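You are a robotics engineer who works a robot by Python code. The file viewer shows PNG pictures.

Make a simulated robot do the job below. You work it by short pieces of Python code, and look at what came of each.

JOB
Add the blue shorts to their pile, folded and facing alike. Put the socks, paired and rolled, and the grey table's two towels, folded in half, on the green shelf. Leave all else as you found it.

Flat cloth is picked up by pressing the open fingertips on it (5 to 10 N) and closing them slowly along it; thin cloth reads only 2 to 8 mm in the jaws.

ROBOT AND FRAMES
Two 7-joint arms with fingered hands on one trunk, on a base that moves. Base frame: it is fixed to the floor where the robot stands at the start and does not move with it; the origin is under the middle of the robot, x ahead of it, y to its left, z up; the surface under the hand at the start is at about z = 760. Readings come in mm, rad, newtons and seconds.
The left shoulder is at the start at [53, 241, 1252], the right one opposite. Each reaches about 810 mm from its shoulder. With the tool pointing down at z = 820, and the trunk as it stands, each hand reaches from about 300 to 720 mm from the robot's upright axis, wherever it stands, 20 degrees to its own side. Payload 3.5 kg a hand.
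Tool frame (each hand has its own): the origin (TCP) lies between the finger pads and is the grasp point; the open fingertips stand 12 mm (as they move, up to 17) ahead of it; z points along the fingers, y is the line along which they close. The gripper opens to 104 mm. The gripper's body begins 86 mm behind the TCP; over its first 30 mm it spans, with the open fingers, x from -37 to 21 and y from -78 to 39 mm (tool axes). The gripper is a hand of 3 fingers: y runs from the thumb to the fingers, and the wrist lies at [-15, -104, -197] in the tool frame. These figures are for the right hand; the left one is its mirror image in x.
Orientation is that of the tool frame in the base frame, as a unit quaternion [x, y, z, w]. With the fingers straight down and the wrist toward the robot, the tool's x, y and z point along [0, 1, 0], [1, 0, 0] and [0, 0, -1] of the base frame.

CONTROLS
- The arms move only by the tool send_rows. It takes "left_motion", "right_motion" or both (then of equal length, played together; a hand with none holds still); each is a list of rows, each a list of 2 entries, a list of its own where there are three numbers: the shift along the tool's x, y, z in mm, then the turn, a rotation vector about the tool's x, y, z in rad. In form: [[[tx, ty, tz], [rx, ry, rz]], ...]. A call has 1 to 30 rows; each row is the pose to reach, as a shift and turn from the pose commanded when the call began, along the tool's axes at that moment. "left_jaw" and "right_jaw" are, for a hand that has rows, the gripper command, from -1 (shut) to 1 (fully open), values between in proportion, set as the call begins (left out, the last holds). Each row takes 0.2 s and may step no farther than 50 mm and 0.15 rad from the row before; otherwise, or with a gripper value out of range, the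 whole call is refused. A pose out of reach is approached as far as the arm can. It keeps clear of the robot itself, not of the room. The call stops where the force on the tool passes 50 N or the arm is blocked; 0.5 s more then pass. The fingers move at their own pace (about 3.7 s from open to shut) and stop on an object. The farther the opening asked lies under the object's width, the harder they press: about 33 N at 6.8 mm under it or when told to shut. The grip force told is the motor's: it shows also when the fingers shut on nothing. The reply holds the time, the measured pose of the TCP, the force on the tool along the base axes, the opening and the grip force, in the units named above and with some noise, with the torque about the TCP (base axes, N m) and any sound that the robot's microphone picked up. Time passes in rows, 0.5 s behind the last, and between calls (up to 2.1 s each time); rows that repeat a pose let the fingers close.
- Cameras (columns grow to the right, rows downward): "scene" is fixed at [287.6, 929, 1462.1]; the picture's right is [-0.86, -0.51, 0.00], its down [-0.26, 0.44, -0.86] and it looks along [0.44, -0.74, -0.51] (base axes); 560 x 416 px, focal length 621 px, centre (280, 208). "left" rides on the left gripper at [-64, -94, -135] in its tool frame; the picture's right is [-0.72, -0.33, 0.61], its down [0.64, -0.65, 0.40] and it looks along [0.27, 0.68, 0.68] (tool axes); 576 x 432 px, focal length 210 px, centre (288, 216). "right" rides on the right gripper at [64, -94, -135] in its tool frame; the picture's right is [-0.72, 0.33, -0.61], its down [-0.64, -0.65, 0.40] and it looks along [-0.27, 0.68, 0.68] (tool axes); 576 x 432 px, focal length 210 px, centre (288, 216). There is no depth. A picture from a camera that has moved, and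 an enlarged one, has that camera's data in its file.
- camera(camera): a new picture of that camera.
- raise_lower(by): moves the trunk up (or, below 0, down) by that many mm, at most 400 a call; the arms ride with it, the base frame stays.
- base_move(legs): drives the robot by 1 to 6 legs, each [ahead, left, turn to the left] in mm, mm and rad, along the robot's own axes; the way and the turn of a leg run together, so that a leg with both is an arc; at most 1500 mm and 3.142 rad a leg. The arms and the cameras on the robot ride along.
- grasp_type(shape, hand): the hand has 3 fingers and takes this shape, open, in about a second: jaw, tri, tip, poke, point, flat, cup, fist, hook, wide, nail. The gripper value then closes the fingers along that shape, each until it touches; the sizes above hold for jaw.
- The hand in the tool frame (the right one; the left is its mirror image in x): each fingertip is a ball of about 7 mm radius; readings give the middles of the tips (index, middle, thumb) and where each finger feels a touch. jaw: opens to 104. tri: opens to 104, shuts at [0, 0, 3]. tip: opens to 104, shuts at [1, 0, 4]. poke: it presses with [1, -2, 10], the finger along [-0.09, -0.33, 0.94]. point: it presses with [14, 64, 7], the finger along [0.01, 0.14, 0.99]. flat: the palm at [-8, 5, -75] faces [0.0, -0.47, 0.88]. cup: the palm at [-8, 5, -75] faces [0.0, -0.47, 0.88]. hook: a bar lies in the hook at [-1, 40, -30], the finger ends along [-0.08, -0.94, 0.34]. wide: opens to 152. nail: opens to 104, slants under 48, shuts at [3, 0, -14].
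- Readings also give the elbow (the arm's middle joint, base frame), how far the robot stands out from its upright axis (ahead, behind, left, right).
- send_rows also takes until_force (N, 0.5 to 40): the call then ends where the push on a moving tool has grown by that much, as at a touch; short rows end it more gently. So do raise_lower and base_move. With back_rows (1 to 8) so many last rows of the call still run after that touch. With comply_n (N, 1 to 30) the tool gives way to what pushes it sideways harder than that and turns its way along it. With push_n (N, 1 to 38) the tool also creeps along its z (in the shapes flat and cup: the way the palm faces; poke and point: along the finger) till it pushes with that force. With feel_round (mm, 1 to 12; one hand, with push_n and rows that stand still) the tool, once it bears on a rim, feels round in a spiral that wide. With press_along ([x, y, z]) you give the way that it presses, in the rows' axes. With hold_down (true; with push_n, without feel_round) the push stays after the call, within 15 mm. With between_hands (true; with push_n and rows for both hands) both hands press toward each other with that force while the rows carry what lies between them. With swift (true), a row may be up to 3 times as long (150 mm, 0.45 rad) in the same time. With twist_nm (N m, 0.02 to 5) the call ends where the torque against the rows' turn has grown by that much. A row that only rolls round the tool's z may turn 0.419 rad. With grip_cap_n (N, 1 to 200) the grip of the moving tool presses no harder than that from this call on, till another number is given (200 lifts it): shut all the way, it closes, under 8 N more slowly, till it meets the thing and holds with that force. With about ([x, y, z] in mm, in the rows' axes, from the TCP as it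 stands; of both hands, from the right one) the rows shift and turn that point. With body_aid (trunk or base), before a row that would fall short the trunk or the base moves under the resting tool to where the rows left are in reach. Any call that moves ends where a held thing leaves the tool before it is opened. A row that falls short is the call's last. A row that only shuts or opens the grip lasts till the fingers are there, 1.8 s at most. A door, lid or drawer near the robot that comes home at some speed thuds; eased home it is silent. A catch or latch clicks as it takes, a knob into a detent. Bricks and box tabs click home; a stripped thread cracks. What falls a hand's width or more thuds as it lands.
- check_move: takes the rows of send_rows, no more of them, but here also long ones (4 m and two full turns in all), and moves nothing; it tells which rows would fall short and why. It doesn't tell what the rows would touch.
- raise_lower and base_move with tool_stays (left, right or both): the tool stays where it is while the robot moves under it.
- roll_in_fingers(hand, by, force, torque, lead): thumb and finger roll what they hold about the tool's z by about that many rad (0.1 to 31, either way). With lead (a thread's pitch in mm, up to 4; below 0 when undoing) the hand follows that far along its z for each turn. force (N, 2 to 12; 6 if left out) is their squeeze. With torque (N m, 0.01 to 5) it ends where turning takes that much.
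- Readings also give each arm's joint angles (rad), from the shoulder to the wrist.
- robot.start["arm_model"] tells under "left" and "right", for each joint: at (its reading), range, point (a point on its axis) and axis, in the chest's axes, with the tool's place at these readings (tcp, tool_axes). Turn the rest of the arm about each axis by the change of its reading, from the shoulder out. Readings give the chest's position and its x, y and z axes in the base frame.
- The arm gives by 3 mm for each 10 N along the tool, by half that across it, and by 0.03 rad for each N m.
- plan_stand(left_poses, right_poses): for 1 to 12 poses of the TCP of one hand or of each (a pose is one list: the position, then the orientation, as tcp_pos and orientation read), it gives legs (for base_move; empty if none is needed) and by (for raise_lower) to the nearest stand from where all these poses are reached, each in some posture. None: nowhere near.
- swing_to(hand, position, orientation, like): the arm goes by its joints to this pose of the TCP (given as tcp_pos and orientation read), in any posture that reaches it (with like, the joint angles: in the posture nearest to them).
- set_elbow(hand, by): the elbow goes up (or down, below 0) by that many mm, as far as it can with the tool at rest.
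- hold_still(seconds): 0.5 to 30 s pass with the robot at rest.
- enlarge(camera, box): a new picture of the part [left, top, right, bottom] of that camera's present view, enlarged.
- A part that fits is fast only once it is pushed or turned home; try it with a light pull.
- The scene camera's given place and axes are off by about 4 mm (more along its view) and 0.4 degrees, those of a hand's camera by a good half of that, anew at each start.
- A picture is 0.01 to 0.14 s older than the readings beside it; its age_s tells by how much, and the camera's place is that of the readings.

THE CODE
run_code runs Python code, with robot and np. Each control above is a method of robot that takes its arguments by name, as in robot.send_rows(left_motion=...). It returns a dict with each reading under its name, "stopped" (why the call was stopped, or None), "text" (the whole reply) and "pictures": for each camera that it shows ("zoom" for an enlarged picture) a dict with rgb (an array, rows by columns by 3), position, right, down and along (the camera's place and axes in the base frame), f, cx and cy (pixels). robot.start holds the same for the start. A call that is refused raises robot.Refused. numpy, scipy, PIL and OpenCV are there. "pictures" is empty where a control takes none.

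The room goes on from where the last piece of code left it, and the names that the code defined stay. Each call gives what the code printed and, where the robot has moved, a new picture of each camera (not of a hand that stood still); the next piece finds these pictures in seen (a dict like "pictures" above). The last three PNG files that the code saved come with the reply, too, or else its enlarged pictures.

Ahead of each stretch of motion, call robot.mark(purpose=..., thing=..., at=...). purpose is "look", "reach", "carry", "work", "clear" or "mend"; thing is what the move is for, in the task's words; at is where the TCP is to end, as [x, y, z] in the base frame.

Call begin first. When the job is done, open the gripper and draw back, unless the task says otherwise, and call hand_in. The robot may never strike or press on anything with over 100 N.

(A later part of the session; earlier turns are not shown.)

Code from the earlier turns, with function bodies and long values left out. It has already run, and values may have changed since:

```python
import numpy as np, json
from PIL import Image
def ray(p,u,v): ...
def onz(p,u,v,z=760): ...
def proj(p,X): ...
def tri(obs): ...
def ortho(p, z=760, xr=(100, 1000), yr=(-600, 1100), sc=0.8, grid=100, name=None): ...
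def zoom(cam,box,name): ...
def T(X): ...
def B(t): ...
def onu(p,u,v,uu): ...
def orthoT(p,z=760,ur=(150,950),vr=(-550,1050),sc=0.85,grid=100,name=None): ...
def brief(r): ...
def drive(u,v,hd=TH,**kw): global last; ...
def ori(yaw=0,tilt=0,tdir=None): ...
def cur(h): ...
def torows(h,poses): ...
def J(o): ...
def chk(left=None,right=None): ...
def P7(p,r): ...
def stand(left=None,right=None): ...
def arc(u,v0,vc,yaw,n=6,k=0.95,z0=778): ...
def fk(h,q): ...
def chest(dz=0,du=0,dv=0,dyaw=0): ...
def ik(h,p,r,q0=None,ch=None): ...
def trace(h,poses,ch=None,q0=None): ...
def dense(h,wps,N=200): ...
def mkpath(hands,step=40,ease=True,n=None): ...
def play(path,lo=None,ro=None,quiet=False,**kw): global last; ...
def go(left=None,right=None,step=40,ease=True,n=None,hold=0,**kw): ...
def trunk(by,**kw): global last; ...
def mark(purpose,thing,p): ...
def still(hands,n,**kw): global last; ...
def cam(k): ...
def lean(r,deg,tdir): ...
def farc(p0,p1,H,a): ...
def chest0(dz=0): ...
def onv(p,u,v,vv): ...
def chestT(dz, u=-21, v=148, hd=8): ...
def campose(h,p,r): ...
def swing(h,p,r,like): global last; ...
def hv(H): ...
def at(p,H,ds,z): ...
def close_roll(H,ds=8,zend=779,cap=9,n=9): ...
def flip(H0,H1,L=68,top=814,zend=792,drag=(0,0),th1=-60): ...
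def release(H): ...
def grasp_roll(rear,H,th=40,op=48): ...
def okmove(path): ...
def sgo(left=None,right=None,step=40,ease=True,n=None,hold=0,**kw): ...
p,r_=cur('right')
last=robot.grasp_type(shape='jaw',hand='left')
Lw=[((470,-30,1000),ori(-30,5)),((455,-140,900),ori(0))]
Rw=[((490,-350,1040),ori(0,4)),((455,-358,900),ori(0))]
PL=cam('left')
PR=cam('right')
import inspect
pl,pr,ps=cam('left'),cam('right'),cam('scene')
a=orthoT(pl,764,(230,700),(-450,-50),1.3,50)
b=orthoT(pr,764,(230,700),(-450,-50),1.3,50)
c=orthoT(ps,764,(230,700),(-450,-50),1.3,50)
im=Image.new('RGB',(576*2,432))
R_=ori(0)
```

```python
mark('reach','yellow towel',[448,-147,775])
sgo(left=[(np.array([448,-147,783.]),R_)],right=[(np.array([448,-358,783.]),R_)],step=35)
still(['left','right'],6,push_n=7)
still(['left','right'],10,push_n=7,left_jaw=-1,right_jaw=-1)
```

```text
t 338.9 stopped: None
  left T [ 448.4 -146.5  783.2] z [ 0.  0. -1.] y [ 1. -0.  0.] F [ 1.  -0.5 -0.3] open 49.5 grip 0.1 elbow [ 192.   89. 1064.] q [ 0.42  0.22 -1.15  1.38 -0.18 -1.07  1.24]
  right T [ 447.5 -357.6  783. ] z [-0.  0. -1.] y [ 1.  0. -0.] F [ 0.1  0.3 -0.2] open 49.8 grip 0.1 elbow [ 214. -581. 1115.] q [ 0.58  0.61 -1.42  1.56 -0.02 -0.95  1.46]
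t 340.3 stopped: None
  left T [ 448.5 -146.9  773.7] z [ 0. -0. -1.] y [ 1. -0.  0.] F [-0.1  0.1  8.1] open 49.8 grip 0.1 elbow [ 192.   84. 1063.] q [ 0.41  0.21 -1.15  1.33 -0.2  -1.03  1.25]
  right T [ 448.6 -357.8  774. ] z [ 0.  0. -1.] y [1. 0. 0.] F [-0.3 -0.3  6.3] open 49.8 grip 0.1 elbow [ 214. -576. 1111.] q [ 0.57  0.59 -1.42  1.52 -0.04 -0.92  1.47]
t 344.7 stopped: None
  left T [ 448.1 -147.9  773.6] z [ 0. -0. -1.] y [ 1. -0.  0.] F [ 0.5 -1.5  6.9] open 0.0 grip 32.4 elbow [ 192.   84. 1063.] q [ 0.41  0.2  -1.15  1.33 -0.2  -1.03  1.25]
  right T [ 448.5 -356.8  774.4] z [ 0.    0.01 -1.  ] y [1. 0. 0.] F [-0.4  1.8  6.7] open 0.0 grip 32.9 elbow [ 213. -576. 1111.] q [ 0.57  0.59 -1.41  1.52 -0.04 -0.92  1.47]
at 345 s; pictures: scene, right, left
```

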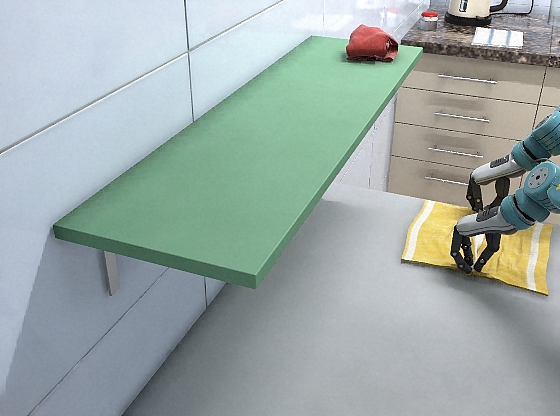

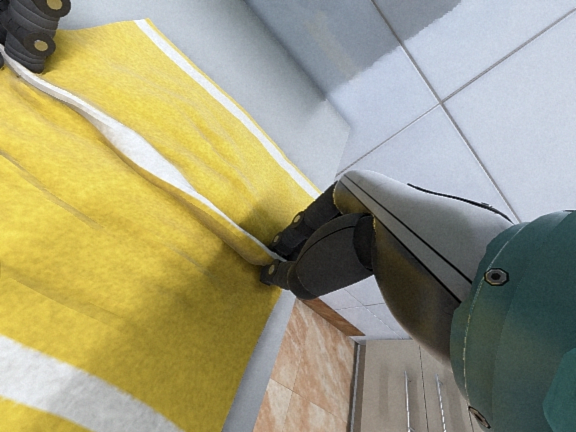

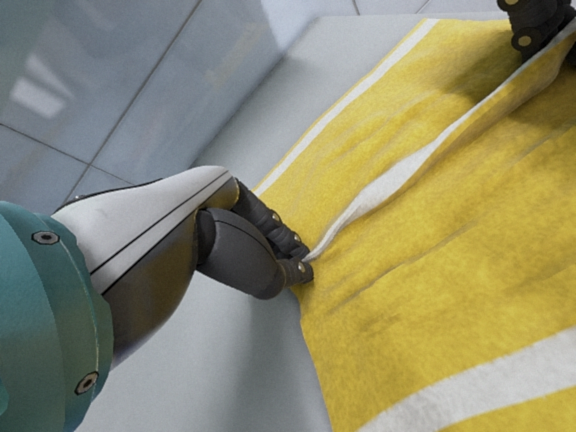

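```python
mark('carry','yellow towel',[660,17,1125])
def two(u,z,t,vl,vr): return (np.array([u,vl,z],float),ori(0,t)),(np.array([u,vr,z],float),ori(0,t))
W=[two(448,830,0,-147,-357),two(455,930,3,-147,-357),two(490,1060,12,-147,-357)]
sgo(left=[w[0] for w in W],right=[w[1] for w in W],step=32)
```

```text
t 347.4 stopped: None
  left T [ 491.  -146.5 1056.2] z [ 0.21  0.   -0.98] y [0.98 0.   0.21] F [ 0.  -1.3 -0.3] open 0.0 grip 33.1 elbow [ 259.  104. 1107.] q [ 0.67  0.26 -0.99  2.06 -0.05 -1.72  1.  ]
  right T [ 490.3 -355.7 1057.5] z [ 0.2  -0.01 -0.98] y [ 0.98 -0.    0.2 ] F [ 0.1  0.1 -1.2] open 0.0 grip 32.8 elbow [ 257. -631. 1199.] q [ 0.92  0.81 -1.21  2.26  0.28 -1.5   1.29]
at 347 s; pictures: scene, right, left
```

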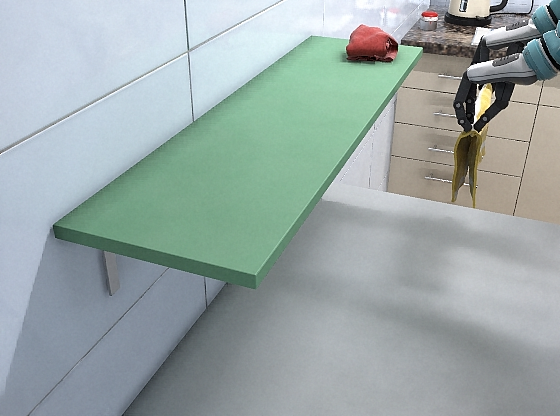

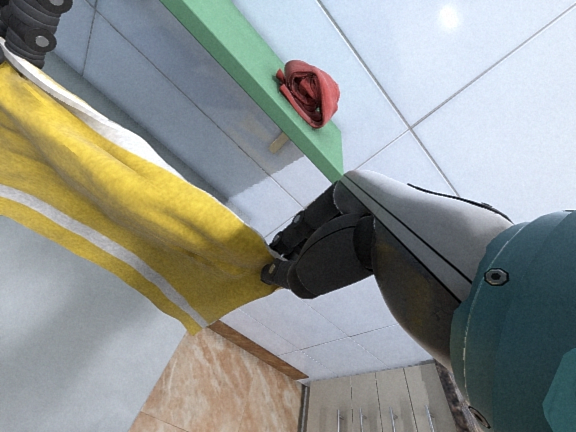

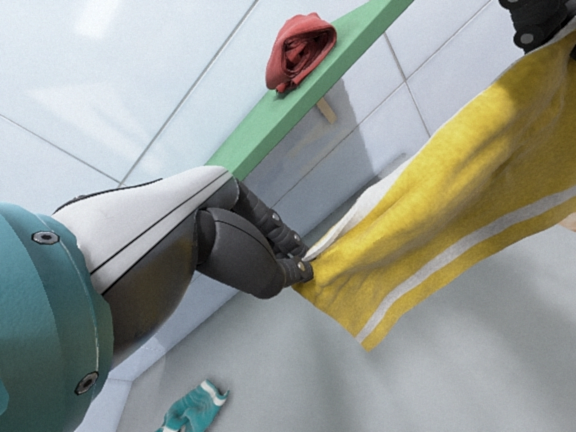

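```python
z1=zoom('scene',[420,80,530,220],'z1.png')
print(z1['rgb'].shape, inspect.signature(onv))
```

```text
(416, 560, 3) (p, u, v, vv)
at 349 s; pictures: z1.png
```

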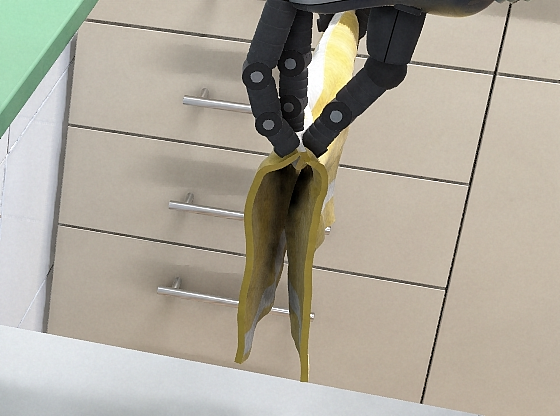

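```python
for px in ((240,362),(305,381),(300,152)):
    print(px, np.round(onv(z1,*px,-126),1))
for px in ((370,351),): print(np.round(onv(seen['left'],*px,-124),1))
for px in ((194,336),): print(np.round(onv(seen['right'],*px,-374),1))
```

```text
(240, 362) [511.1 -55.4 910.3]
(305, 381) [472.7 -60.8 905.8]
(300, 152) [ 497.3  -57.4 1048.9]
[465.5 -59.8 925.9]
[ 520.6 -304.5  883.1]
at 349 s; pictures: none, as the robot has not moved
```

```python
drive(39,-88)
vl,vr=cur('left')[0][1],cur('right')[0][1]; print(vl,vr)
vl,vr=17,-192
W=[two(520,1200,22,vl+(cur('left')[0][1]-vl)*.5,vr+(cur('right')[0][1]-vr)*.5),two(580,1285,30,vl,vr),two(700,1292,35,vl,vr),two(792,1272,38,vl,vr)]
sgo(left=[w[0] for w in W],right=[w[1] for w in W],step=30)
```

```text
t 350.4 stopped: None
  left T [ 490.9  -43.  1055.6] z [ 0.21  0.   -0.98] y [ 0.98 -0.    0.21] F [ 0.5 -0.8 -0.5] open 0.0 grip 33.5 elbow [ 260.  208. 1107.] q [ 0.67  0.26 -0.99  2.06 -0.05 -1.72  1.  ]
  right T [ 488.7 -252.4 1057.3] z [ 0.2  -0.01 -0.98] y [ 0.98 -0.    0.2 ] F [0.9 1.4 0.6] open 0.0 grip 33.2 elbow [ 254. -528. 1199.] q [ 0.91  0.81 -1.21  2.26  0.28 -1.5   1.29]
  base [ 34. -84.   0.] 8.2
-43.037193615789846 -252.37451841246164
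t 354.5 stopped: None
  left T [ 791.1   16.7 1272.3] z [ 0.62  0.   -0.79] y [0.79 0.   0.62] F [ 0.9 -1.6  0.8] open 0.0 grip 32.9 elbow [ 364.  165. 1260.] q [ 1.28  0.1  -0.72  1.06  0.03 -0.94  0.71]
  right T [ 791.7 -192.9 1272.2] z [ 0.61 -0.01 -0.79] y [0.79 0.   0.61] F [ 2.3 -0.3  1.1] open 0.0 grip 33.4 elbow [ 370. -370. 1298.] q [ 1.43  0.22 -1.1   1.06  0.21 -0.92  0.97]
at 355 s; pictures: scene, right, left
```

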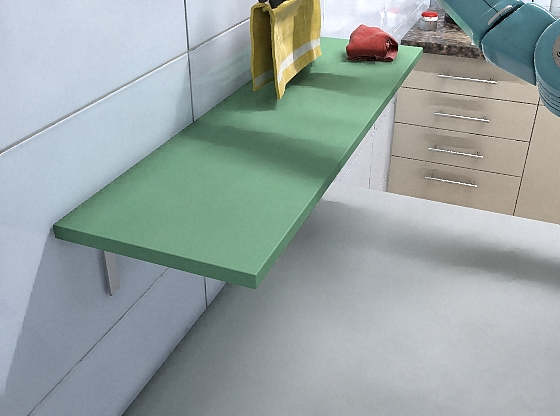

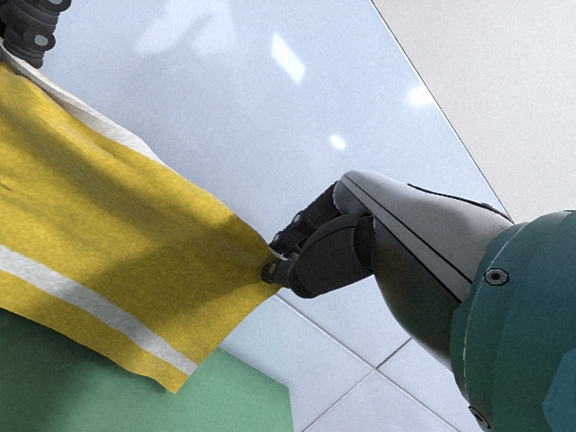

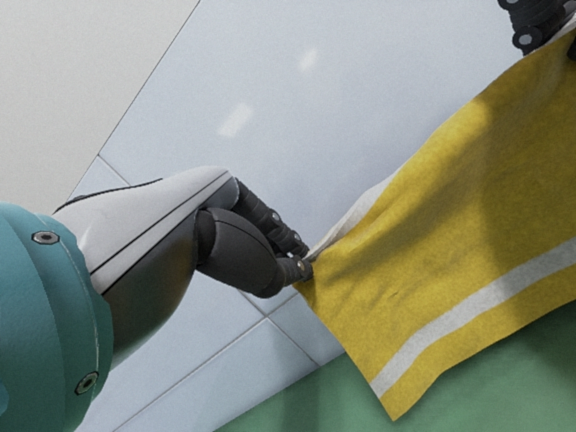

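```python
z1=zoom('scene',[225,0,345,125],'z1.png')
print(T(onv(seen['scene'],254,91,38)).round(),T(onv(seen['scene'],279,99,38)).round())
print(T(onv(seen['left'],395,421,38)).round(),T(onv(seen['right'],177,394,-213)).round())
```

```text
[ 807.   38. 1129.] [ 765.   38. 1122.]
[ 757.   38. 1132.] [ 787. -213. 1113.]
at 356 s; pictures: z1.png
```

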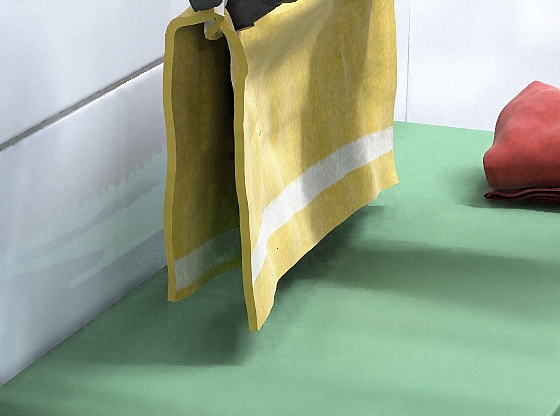

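```python
W=[two(822,1264,38,vl,vr),two(815,1251,39,vl,vr),two(787,1229,41,vl,vr),two(742,1193,44,vl,vr),two(695,1157,48,vl,vr),two(660,1134,50,vl,vr)]
sgo(left=[w[0] for w in W],right=[w[1] for w in W],step=14)
z1=zoom('scene',[200,20,400,170],'z1.png')
```

```text
t 360.8 stopped: None
  left T [ 661.    16.8 1134.4] z [ 0.77 -0.   -0.64] y [ 0.64 -0.01  0.77] F [ 1.7 -1.4  4.2] open 0.0 grip 33.4 elbow [ 253.  224. 1106.] q [ 0.63  0.31 -0.78  1.74 -0.56 -0.92  1.07]
  right T [ 660.7 -192.4 1133.6] z [ 0.77  0.01 -0.64] y [ 0.64 -0.    0.77] F [ 1.6 -1.   1.2] open 0.0 grip 32.9 elbow [ 294. -445. 1167.] q [ 0.92  0.48 -1.18  1.73 -0.49 -1.1   1.43]
at 361 s; pictures: scene, right, left, z1.png
```

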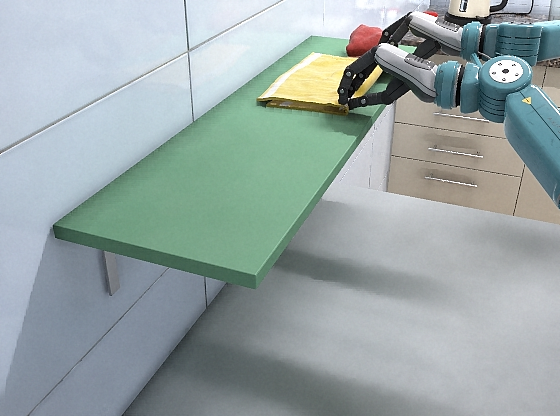

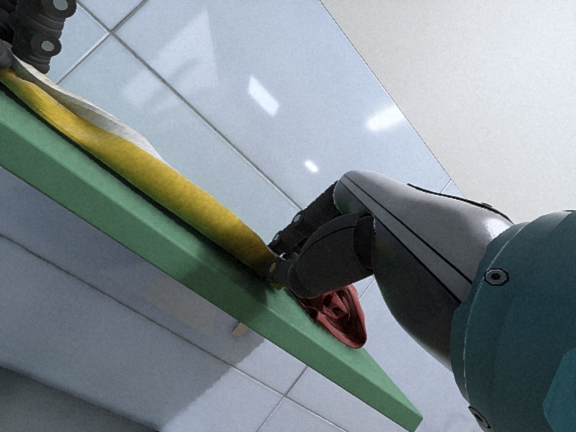

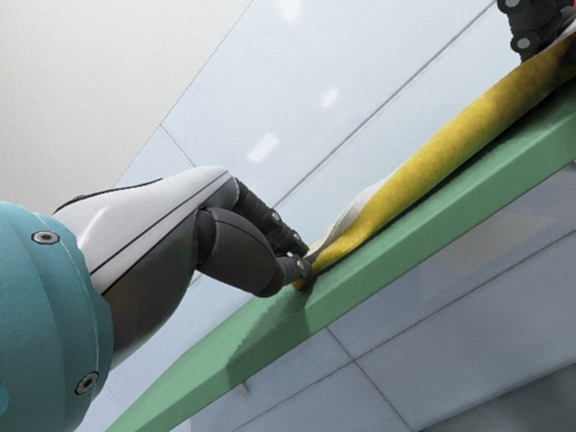

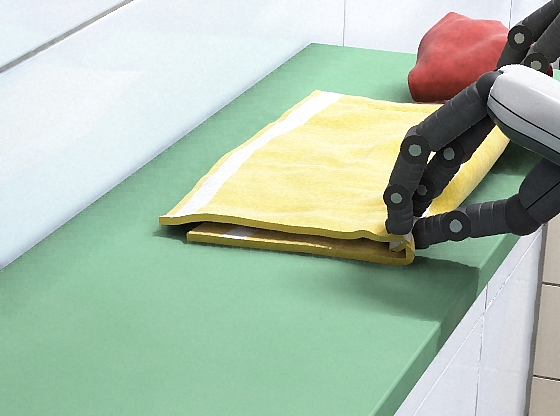

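```python
for px,z in (((160,218),1127),((187,236),1113),((187,242),1108),((408,265),1108),((414,250),1118),((316,90),1120),((400,236),1130)):
    print(px,T(onz(z1,*px,z)).round(), T(onv(z1,*px,38)).round())
z2=zoom('scene',[245,45,365,125],'z2.png')
orthoT(z1,1119,(600,870),(-260,100),2.5,50,'o.png');
```

```text
(160, 218) [ 791.   63. 1127.] [ 803.   38. 1117.]
(187, 236) [ 781.   48. 1113.] [ 786.   38. 1109.]
(187, 242) [ 783.   45. 1108.] [ 786.   38. 1105.]
(408, 265) [ 658.   30. 1108.] [ 656.   38. 1111.]
(414, 250) [ 655.   33. 1118.] [ 653.   38. 1120.]
(316, 90) [ 802. -220. 1120.] [ 711.   38. 1200.]
(400, 236) [ 659.   46. 1130.] [ 661.   38. 1127.]
at 361 s; pictures: z2.png, o.png
```

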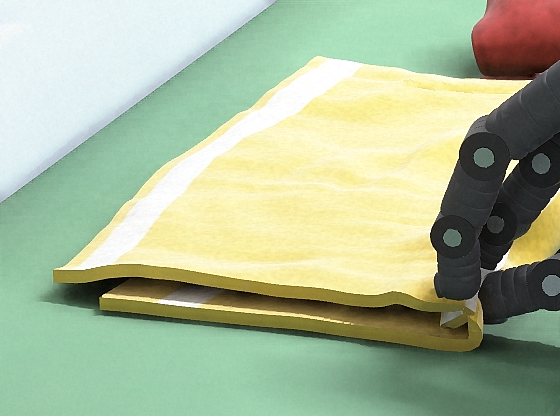

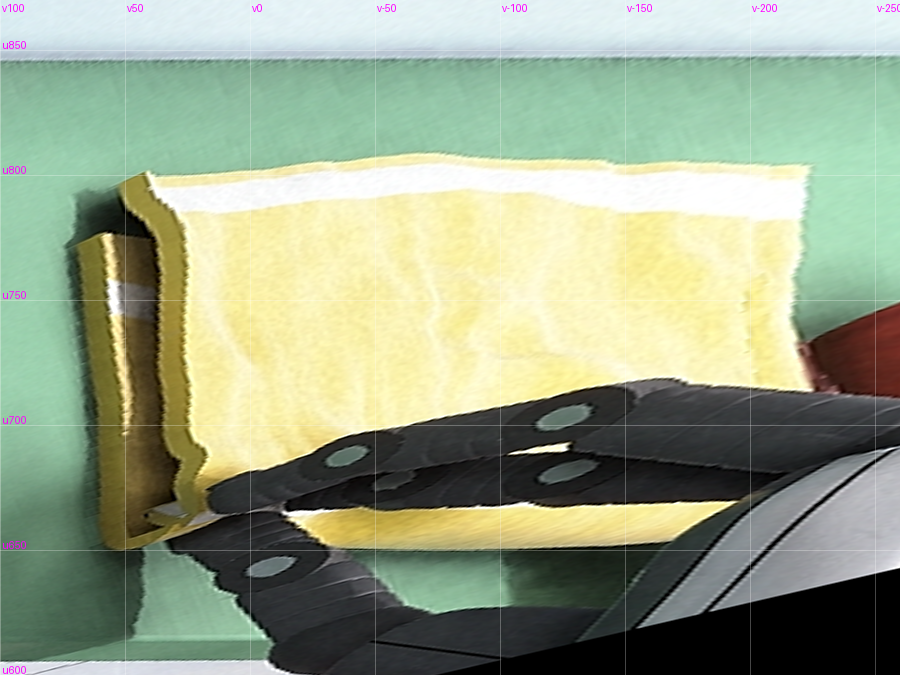

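```python
sgo(left=[(np.array([646,vl,1135.]),ori(0,50))],right=[(np.array([650,vr,1135.]),ori(0,50))],n=3)
z2=zoom('scene',[245,45,365,125],'z2.png')
mark('clear','yellow towel',[590,17,1175])
sgo(left=[(np.array([645,vl,1138.]),ori(0,50))],right=[(np.array([649,vr,1138.]),ori(0,50))],n=4,lo=24,ro=24)
sgo(left=[(np.array([620,vl,1145.]),ori(0,50)),(np.array([585,vl,1185.]),ori(0,45))],right=[(np.array([624,vr,1145.]),ori(0,50)),(np.array([585,vr,1185.]),ori(0,45))],step=18)
z3=zoom('scene',[245,45,385,135],'z3.png')
```

```text
t 361.9 stopped: None
  left T [ 645.7   17.6 1134.6] z [ 0.77 -0.   -0.64] y [0.64 0.01 0.77] F [ 1.5 -1.6  3.2] open 0.0 grip 32.6 elbow [ 243.  227. 1100.] q [ 0.6   0.32 -0.77  1.8  -0.58 -0.96  1.07]
  right T [ 650.1 -192.  1134.8] z [ 0.77 -0.01 -0.64] y [ 0.64 -0.    0.77] F [ 1.3 -0.9  0.8] open 0.0 grip 33.4 elbow [ 291. -447. 1164.] q [ 0.9   0.49 -1.18  1.78 -0.5  -1.14  1.42]
t 363.1 stopped: None
  left T [ 644.7   17.  1137.4] z [ 0.76 -0.   -0.64] y [ 0.64 -0.01  0.76] F [ 1.1 -0.9  2. ] open 25.4 grip 8.2 elbow [ 244.  229. 1101.] q [ 0.6   0.32 -0.77  1.81 -0.56 -0.96  1.05]
  right T [ 649.  -192.6 1138.1] z [ 0.77  0.   -0.64] y [0.64 0.   0.77] F [ 2. -1.  1.] open 25.7 grip 0.0 elbow [ 290. -450. 1166.] q [ 0.9   0.5  -1.18  1.79 -0.49 -1.14  1.41]
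t 364.4 stopped: stopped in row 4 (left hand): the held thing left the tool; the commanded pose is now the measured one
  left T [ 603.1   17.  1158. ] z [ 0.74  0.   -0.67] y [0.67 0.   0.74] F [ 0.9 -0.4  1.5] open 24.4 grip 0.0 elbow [ 234.  236. 1096.] q [ 0.56  0.35 -0.77  2.01 -0.5  -1.13  0.95]
  right T [ 605.8 -191.8 1157.6] z [ 0.74  0.   -0.67] y [0.67 0.   0.74] F [ 1.9 -1.5  0.7] open 25.7 grip 0.0 elbow [ 285. -464. 1169.] q [ 0.9   0.55 -1.18  2.   -0.4  -1.3   1.32]
at 364 s; pictures: scene, right, left, z2.png, z3.png
```

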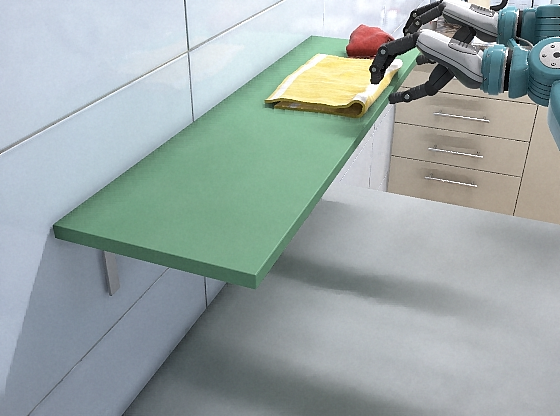

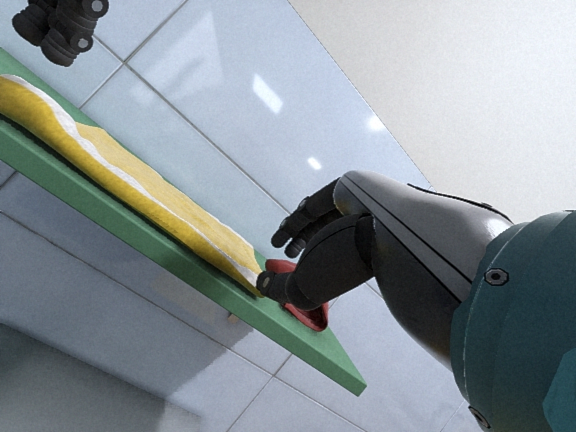

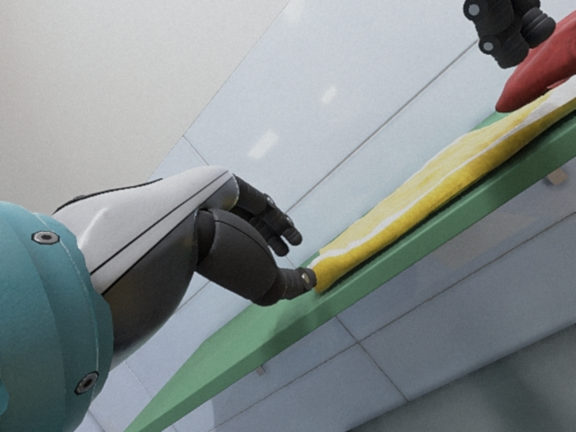

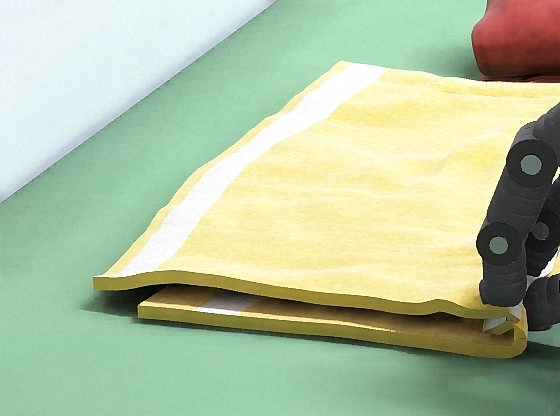

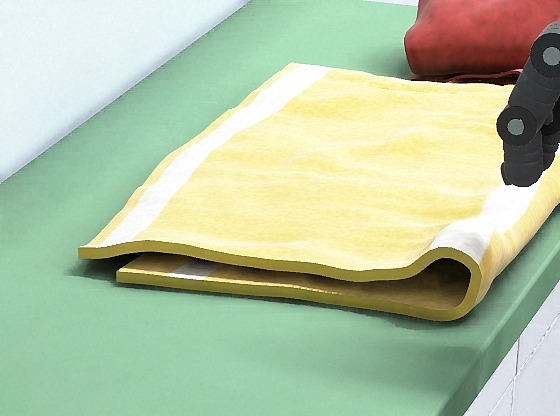

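```python
for px in ((79,252),(117,276),(482,280),(450,248),(445,320)):
    print(px,T(onv(z3,*px,38)).round())
pl,pr=seen['left'],seen['right']
a=orthoT(pl,1120,(590,870),(-300,100),1.6,50); b=orthoT(pr,1120,(590,870),(-300,100),1.6,50)
z4=zoom('scene',[250,20,430,154],'z4.png')
c=orthoT(z4,1119,(590,870),(-350,100),2.2,50,'o.png')
```

```text
(79, 252) [ 789.   38. 1115.]
(117, 276) [ 773.   38. 1107.]
(482, 280) [ 627.   38. 1127.]
(450, 248) [ 640.   38. 1138.]
(445, 320) [ 640.   38. 1110.]
at 364 s; pictures: z4.png, o.png
```

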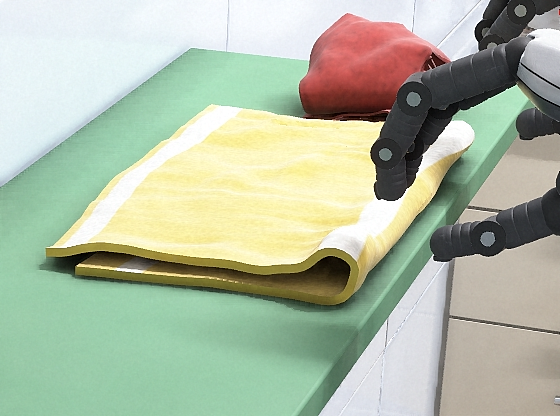

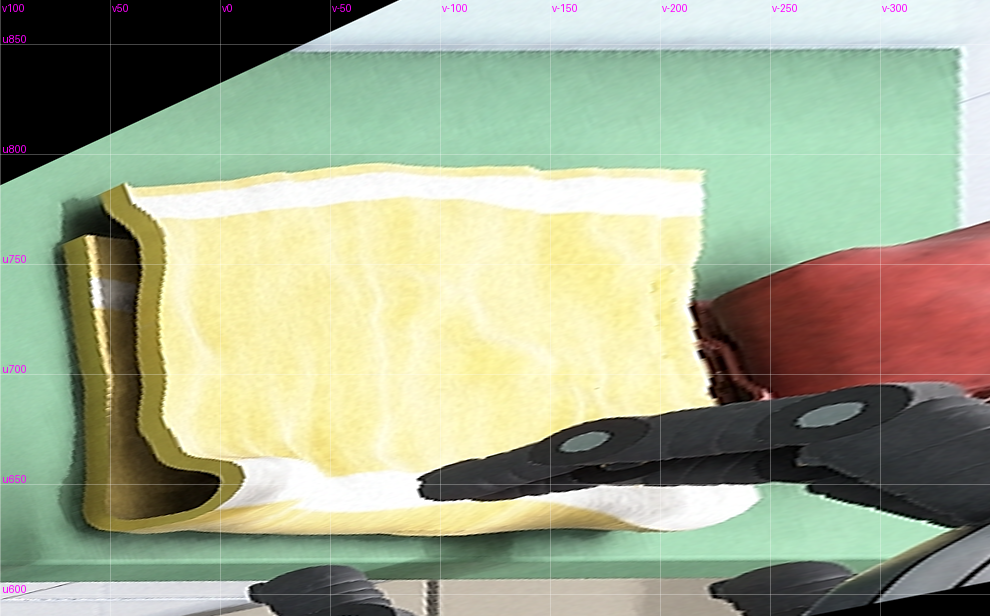

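```python
mark('work','yellow towel',[685,15,1128])
vl,vr=12,-187
W=[two(615,1185,28,vl,vr),two(655,1172,6,vl,vr),two(660,1138,0,vl,vr)]
sgo(left=[w[0] for w in W],right=[w[1] for w in W],step=25)
still(['left','right'],5,push_n=5)
z3=zoom('scene',[245,45,385,135],'z3.png')
```

```text
t 367.3 stopped: None
  left T [ 659.8   11.8 1138.1] z [-0.   -0.01 -1.  ] y [ 1. -0. -0.] F [-0.  -0.3 -0.5] open 24.8 grip 0.0 elbow [ 349.  176. 1217.] q [ 1.13  0.14 -0.68  1.29  0.38 -1.56  0.6 ]
  right T [ 659.9 -187.7 1137.3] z [-0.  0. -1.] y [ 1.  0. -0.] F [ 1.1 -0.2 -0.2] open 25.7 grip 0.1 elbow [ 358. -380. 1248.] q [ 1.25  0.25 -0.94  1.29  0.59 -1.48  0.76]
t 368.6 stopped: None
  left T [ 659.7   11.6 1128. ] z [ 0. -0. -1.] y [ 1. -0.  0.] F [ 0.1 -0.   2.1] open 24.8 grip 0.1 elbow [ 347.  176. 1211.] q [ 1.11  0.14 -0.69  1.29  0.37 -1.54  0.6 ]
  right T [ 659.8 -187.1 1129.1] z [ 0.  0. -1.] y [1. 0. 0.] F [1.2 0.  1.2] open 25.7 grip 0.0 elbow [ 357. -380. 1243.] q [ 1.23  0.25 -0.95  1.29  0.58 -1.46  0.76]
at 369 s; pictures: scene, right, left, z3.png
```

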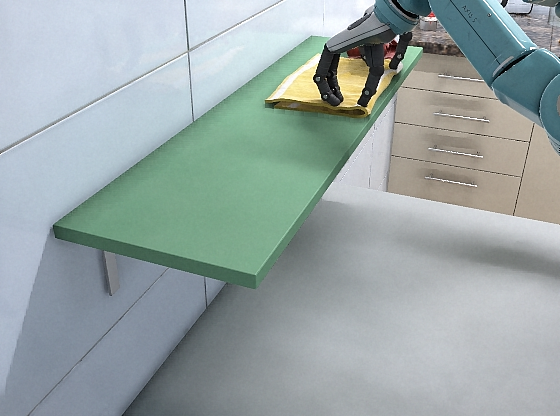

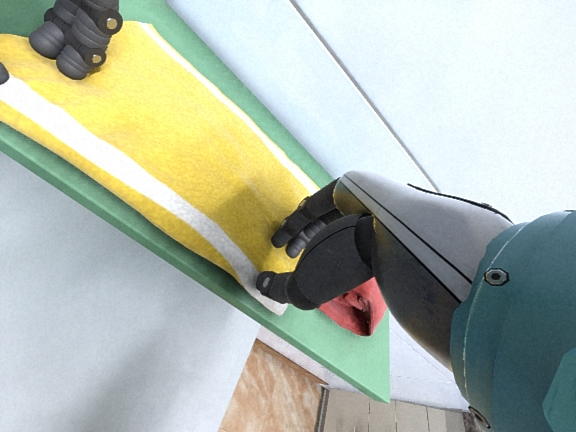

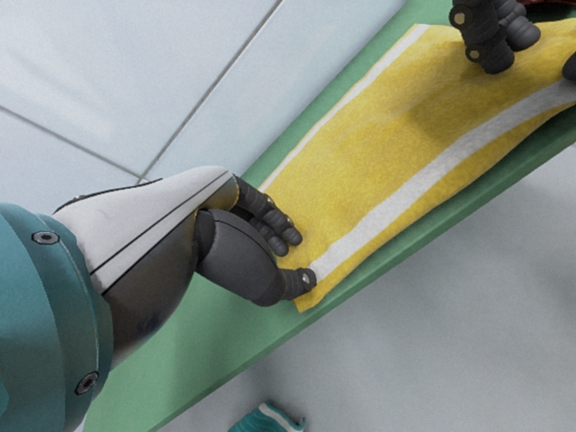

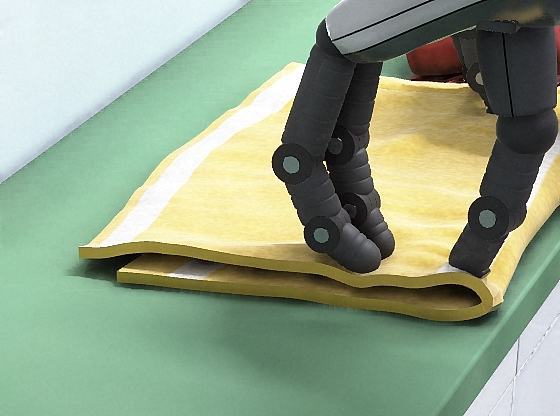

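```python
zl,zr=cur('left')[0][2],cur('right')[0][2]
go(left=[(np.array([686,vl,zl]),ori(0))],right=[(np.array([686,vr,zr]),ori(0))],n=6,push_n=4)
mark('clear','yellow towel',[560,12,1200])
W=[two(684,1160,0,vl,vr),two(640,1195,8,vl,vr),two(560,1200,15,vl,vr)]
sgo(left=[w[0] for w in W],right=[w[1] for w in W],step=30)
z4=zoom('scene',[230,20,410,154],'z4.png')
orthoT(z4,1119,(590,870),(-350,100),2.2,50,'o.png');
```

```text
t 370.3 stopped: None
  left T [ 685.    12.3 1127.6] z [ 0.  0. -1.] y [ 1. -0.  0.] F [-0.9 -0.1  3.2] open 24.1 grip 0.1 elbow [ 355.  162. 1230.] q [ 1.18  0.09 -0.69  1.1   0.37 -1.45  0.55]
  right T [ 684.8 -186.9 1127.2] z [ 0.  0. -1.] y [1. 0. 0.] F [-0.8  0.4  4. ] open 22.1 grip 0.1 elbow [ 362. -362. 1254.] q [ 1.28  0.19 -0.94  1.1   0.58 -1.38  0.69]
t 372.6 stopped: None
  left T [ 561.6   11.2 1197.9] z [ 0.26  0.   -0.97] y [0.97 0.   0.26] F [ 0.4 -0.2  0. ] open 24.8 grip 0.0 elbow [ 325.  228. 1188.] q [ 1.01  0.32 -0.76  2.    0.28 -1.82  0.85]
  right T [ 561.3 -187.3 1198.2] z [ 0.26  0.   -0.97] y [0.97 0.   0.26] F [ 1.6 -0.5  0.5] open 22.8 grip 0.1 elbow [ 334. -436. 1227.] q [ 1.15  0.44 -0.95  2.01  0.42 -1.75  1.03]
at 373 s; pictures: scene, right, left, z4.png, o.png
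```

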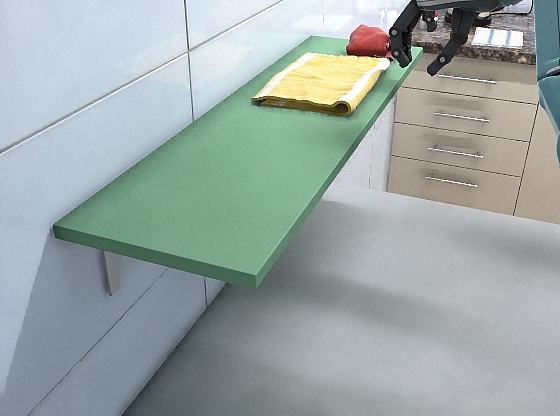

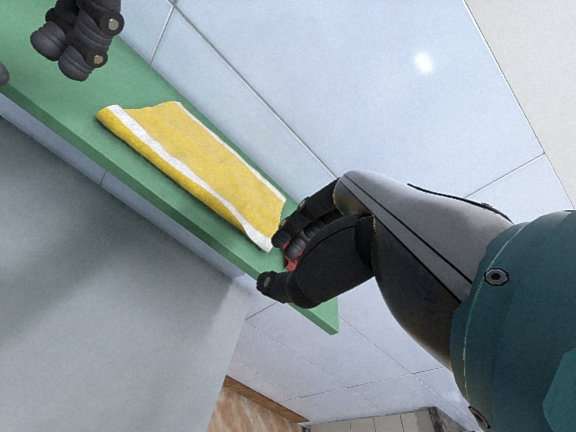

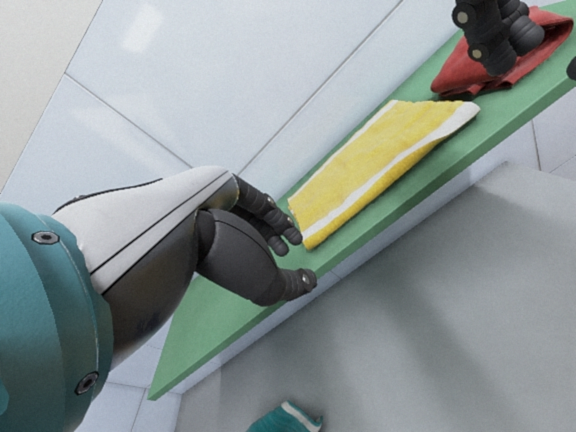

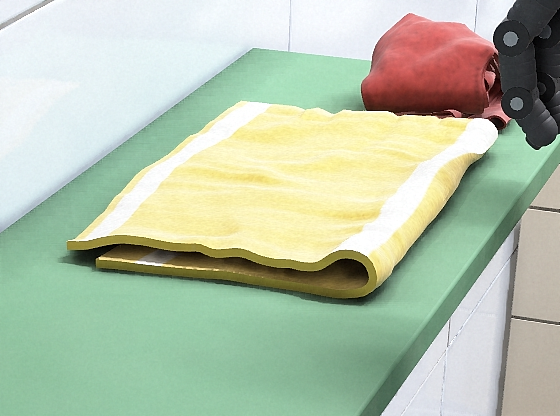

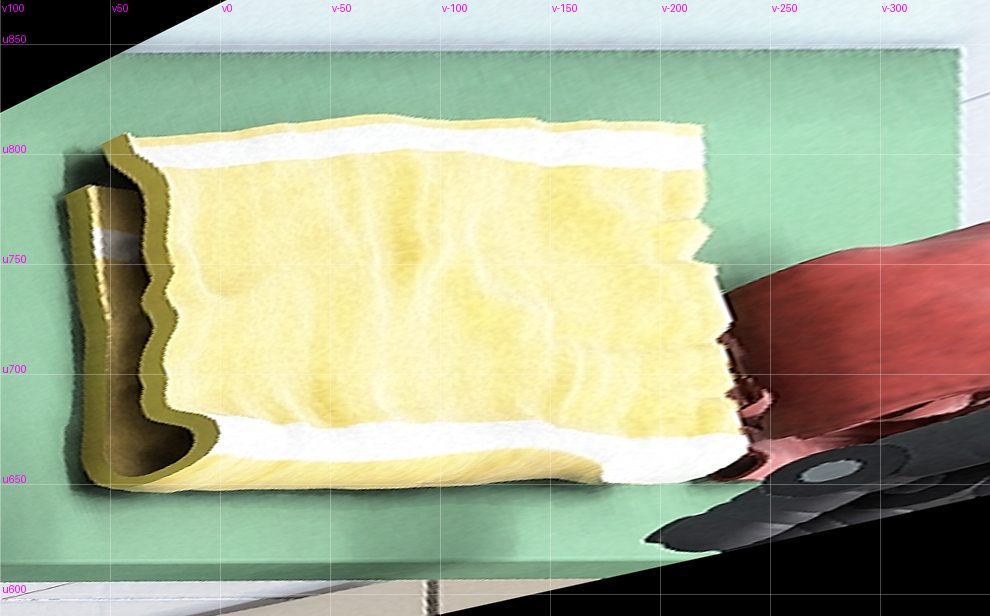

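```python
mark('reach','teal towel',[520,400,930])
drive(30,150)
sgo(left=[(np.array([500,330,1110.]),ori(0,10)),(np.array([450,440,960.]),ori(0,0))],right=[(np.array([500,80,1110.]),ori(0,10)),(np.array([450,150,960.]),ori(0,0))],step=40,lo=40,ro=40)
pl,pr=seen['left'],seen['right']
```

```text
t 374.7 stopped: None
  left T [ 559.2  241.9 1197.8] z [ 0.26 -0.   -0.97] y [ 0.97 -0.    0.26] F [-0.  -0.3  0.1] open 24.8 grip 0.1 elbow [ 324.  459. 1188.] q [ 1.01  0.32 -0.76  2.    0.28 -1.82  0.85]
  right T [ 557.5   43.5 1198.3] z [ 0.26 -0.   -0.97] y [ 0.97 -0.01  0.26] F [ 1.2 -0.2  0.9] open 22.8 grip 0.1 elbow [ 329. -205. 1227.] q [ 1.15  0.44 -0.95  2.01  0.42 -1.75  1.03]
  base [ 31. 145.   0.] 7.5
t 377.1 stopped: None
  left T [450.  440.3 960.5] z [ 0.  0. -1.] y [ 1. -0.  0.] F [ 0.1 -0.5  0. ] open 39.3 grip 0.1 elbow [ 125.  628. 1164.] q [ 0.2   0.98 -0.53  2.11  0.44 -1.15  0.83]
  right T [450.5 150.  960. ] z [ 0.  0. -1.] y [ 1. -0.  0.] F [1.2 0.1 0.1] open 37.3 grip 0.1 elbow [ 273. -133. 1118.] q [ 0.76  0.21 -1.28  1.82  0.13 -1.62  1.3 ]
at 377 s; pictures: scene, right, left
```

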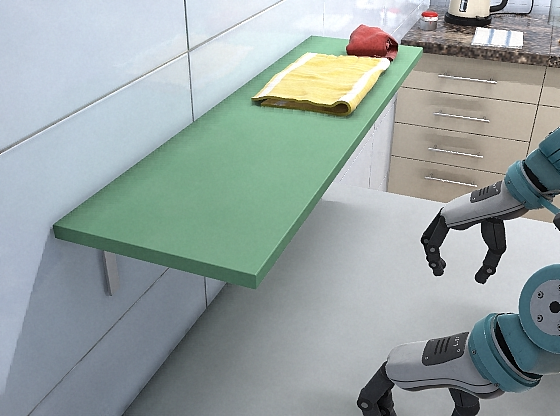

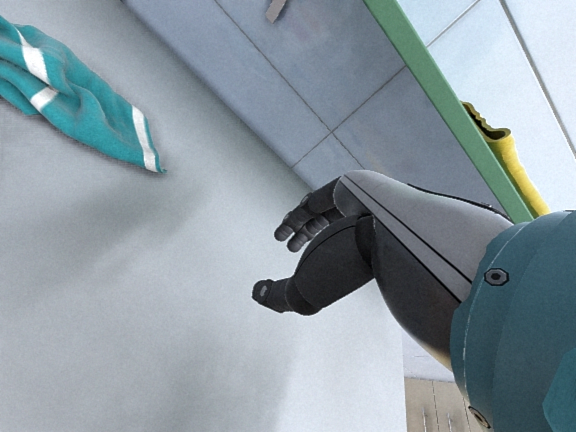

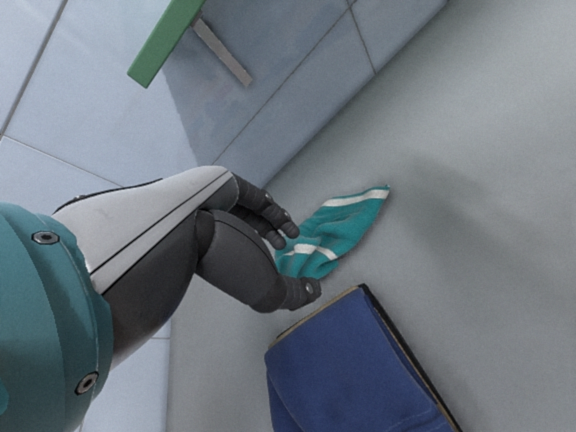

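```python
zr=zoom('right',[0,0,200,190],'zr.png'); zl=zoom('left',[250,160,410,300],'zl.png')
a=orthoT(zr,775,(440,720),(260,720),2.0,50); b=orthoT(zl,775,(440,720),(260,720),2.0,50)
im=Image.new('RGB',(a.width,a.height*2)); im.paste(a,(0,0)); im.paste(b,(0,a.height)); im.save('o.png')
Image.fromarray(zr['rgb']).resize((1152,864),Image.LANCZOS).save('zr.png');Image.fromarray(zl['rgb']).resize((1152,864),Image.LANCZOS).save('zl.png')
```

```text
at 377 s; pictures: o.png, zr.png, zl.png
```

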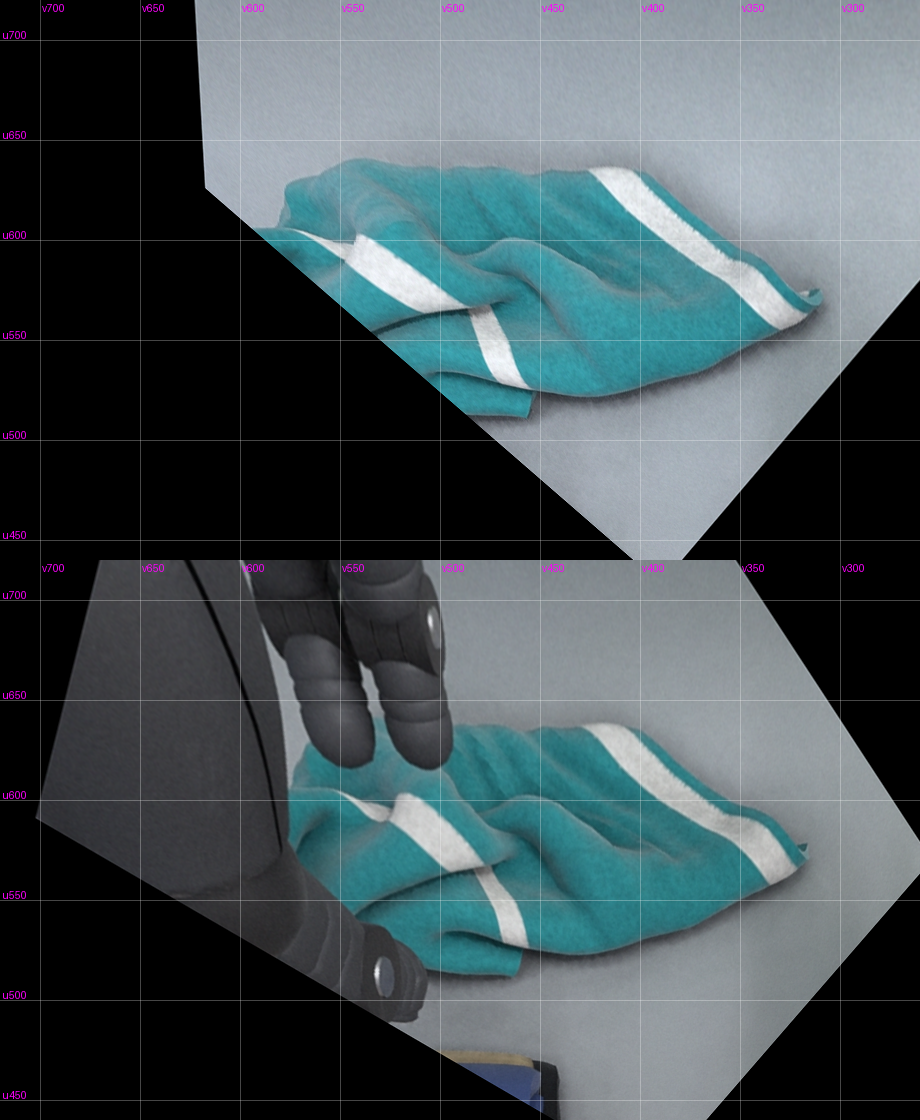

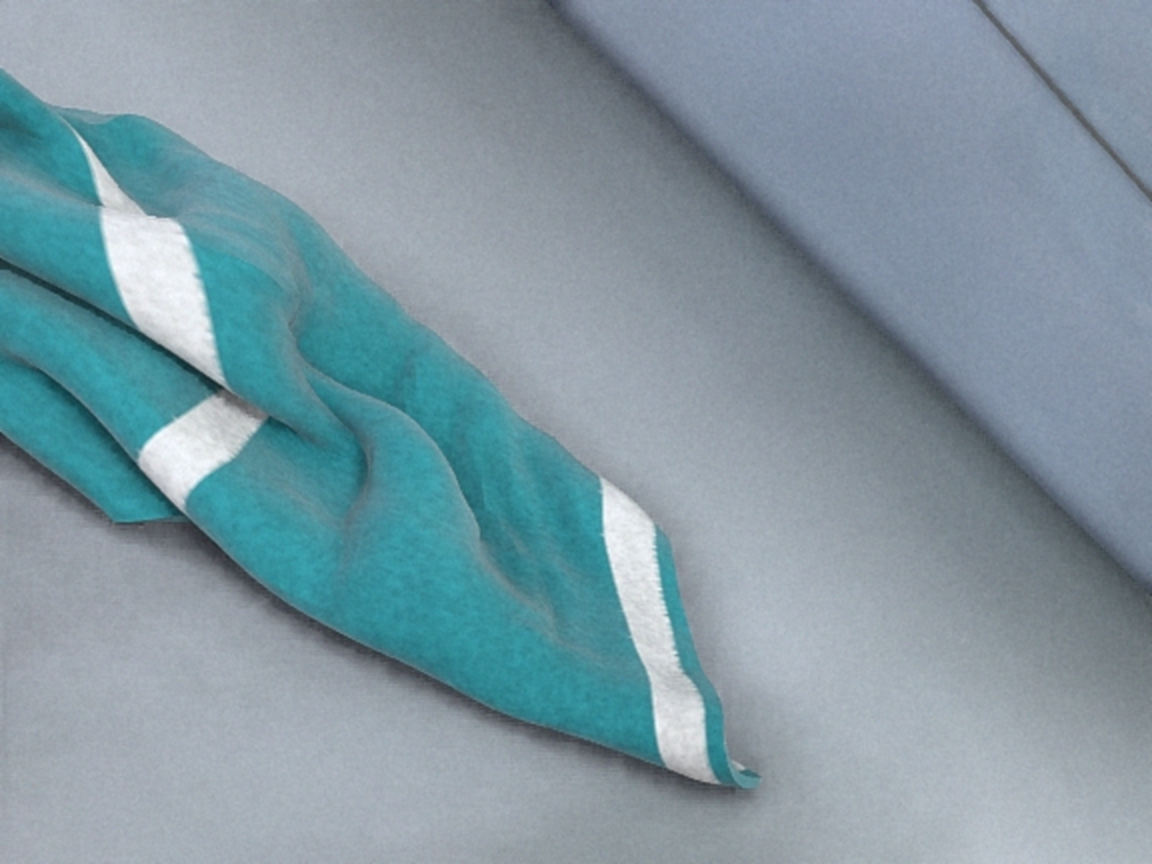

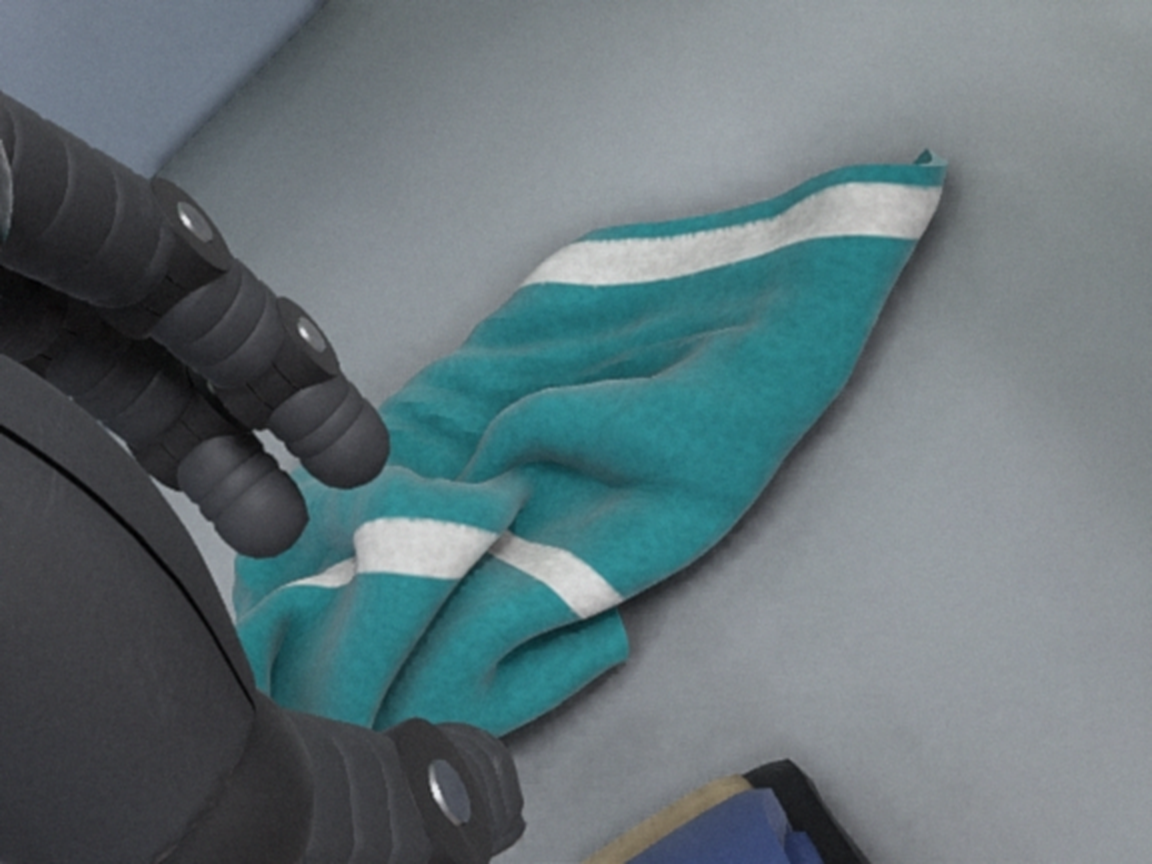

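```python
pairs={'tip':((760,779),(938,155)),'curl':((738,788),(945,172)),'stripe near in':((662,765),(918,240)),'stripe near out':((716,783),(942,188)),'stripe far in':((601,477),(524,286)),'stripe far out':((657,526),(580,241)),'mid stripe near':((186,513),(622,600)),'flap':((112,522),(628,658)),'top':((185,222),(500,533))}
for k,(a,b) in pairs.items():
    r=tri([(zr,a[0]/2,a[1]/2),(zl,b[0]/2,b[1]/2)])
    print(k,r if not isinstance(r,np.ndarray) else T(r).round(1))
z1=zoom('right',[120,130,185,185],'z1.png'); z2=zoom('left',[355,165,405,215],'z2.png')
```

```text
tip (array([533.29892143, 391.42770047, 763.10991226]), [0.1, 0.1])
curl (array([526.02767921, 392.67676211, 762.54249841]), [1.2, 1.2])
stripe near in (array([508.74189345, 409.05853324, 767.49293032]), [1.2, 1.2])
stripe near out (array([519.12742219, 396.13874892, 766.54835368]), [1.4, 1.4])
stripe far in (array([573.36366887, 513.40959031, 770.89793076]), [0.3, 0.3])
stripe far out (array([576.24577576, 490.26703125, 770.29176341]), [0.1, 0.1])
mid stripe near (array([459.24347465, 525.99840325, 770.99103977]), [0.3, 0.3])
flap (array([447.12728579, 533.76556105, 762.70884827]), [0.5, 0.5])
top (array([458.27600407, 519.95927913, 858.31058371]), [11.3, 11.3])
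at 377 s; pictures: z1.png, z2.png
```

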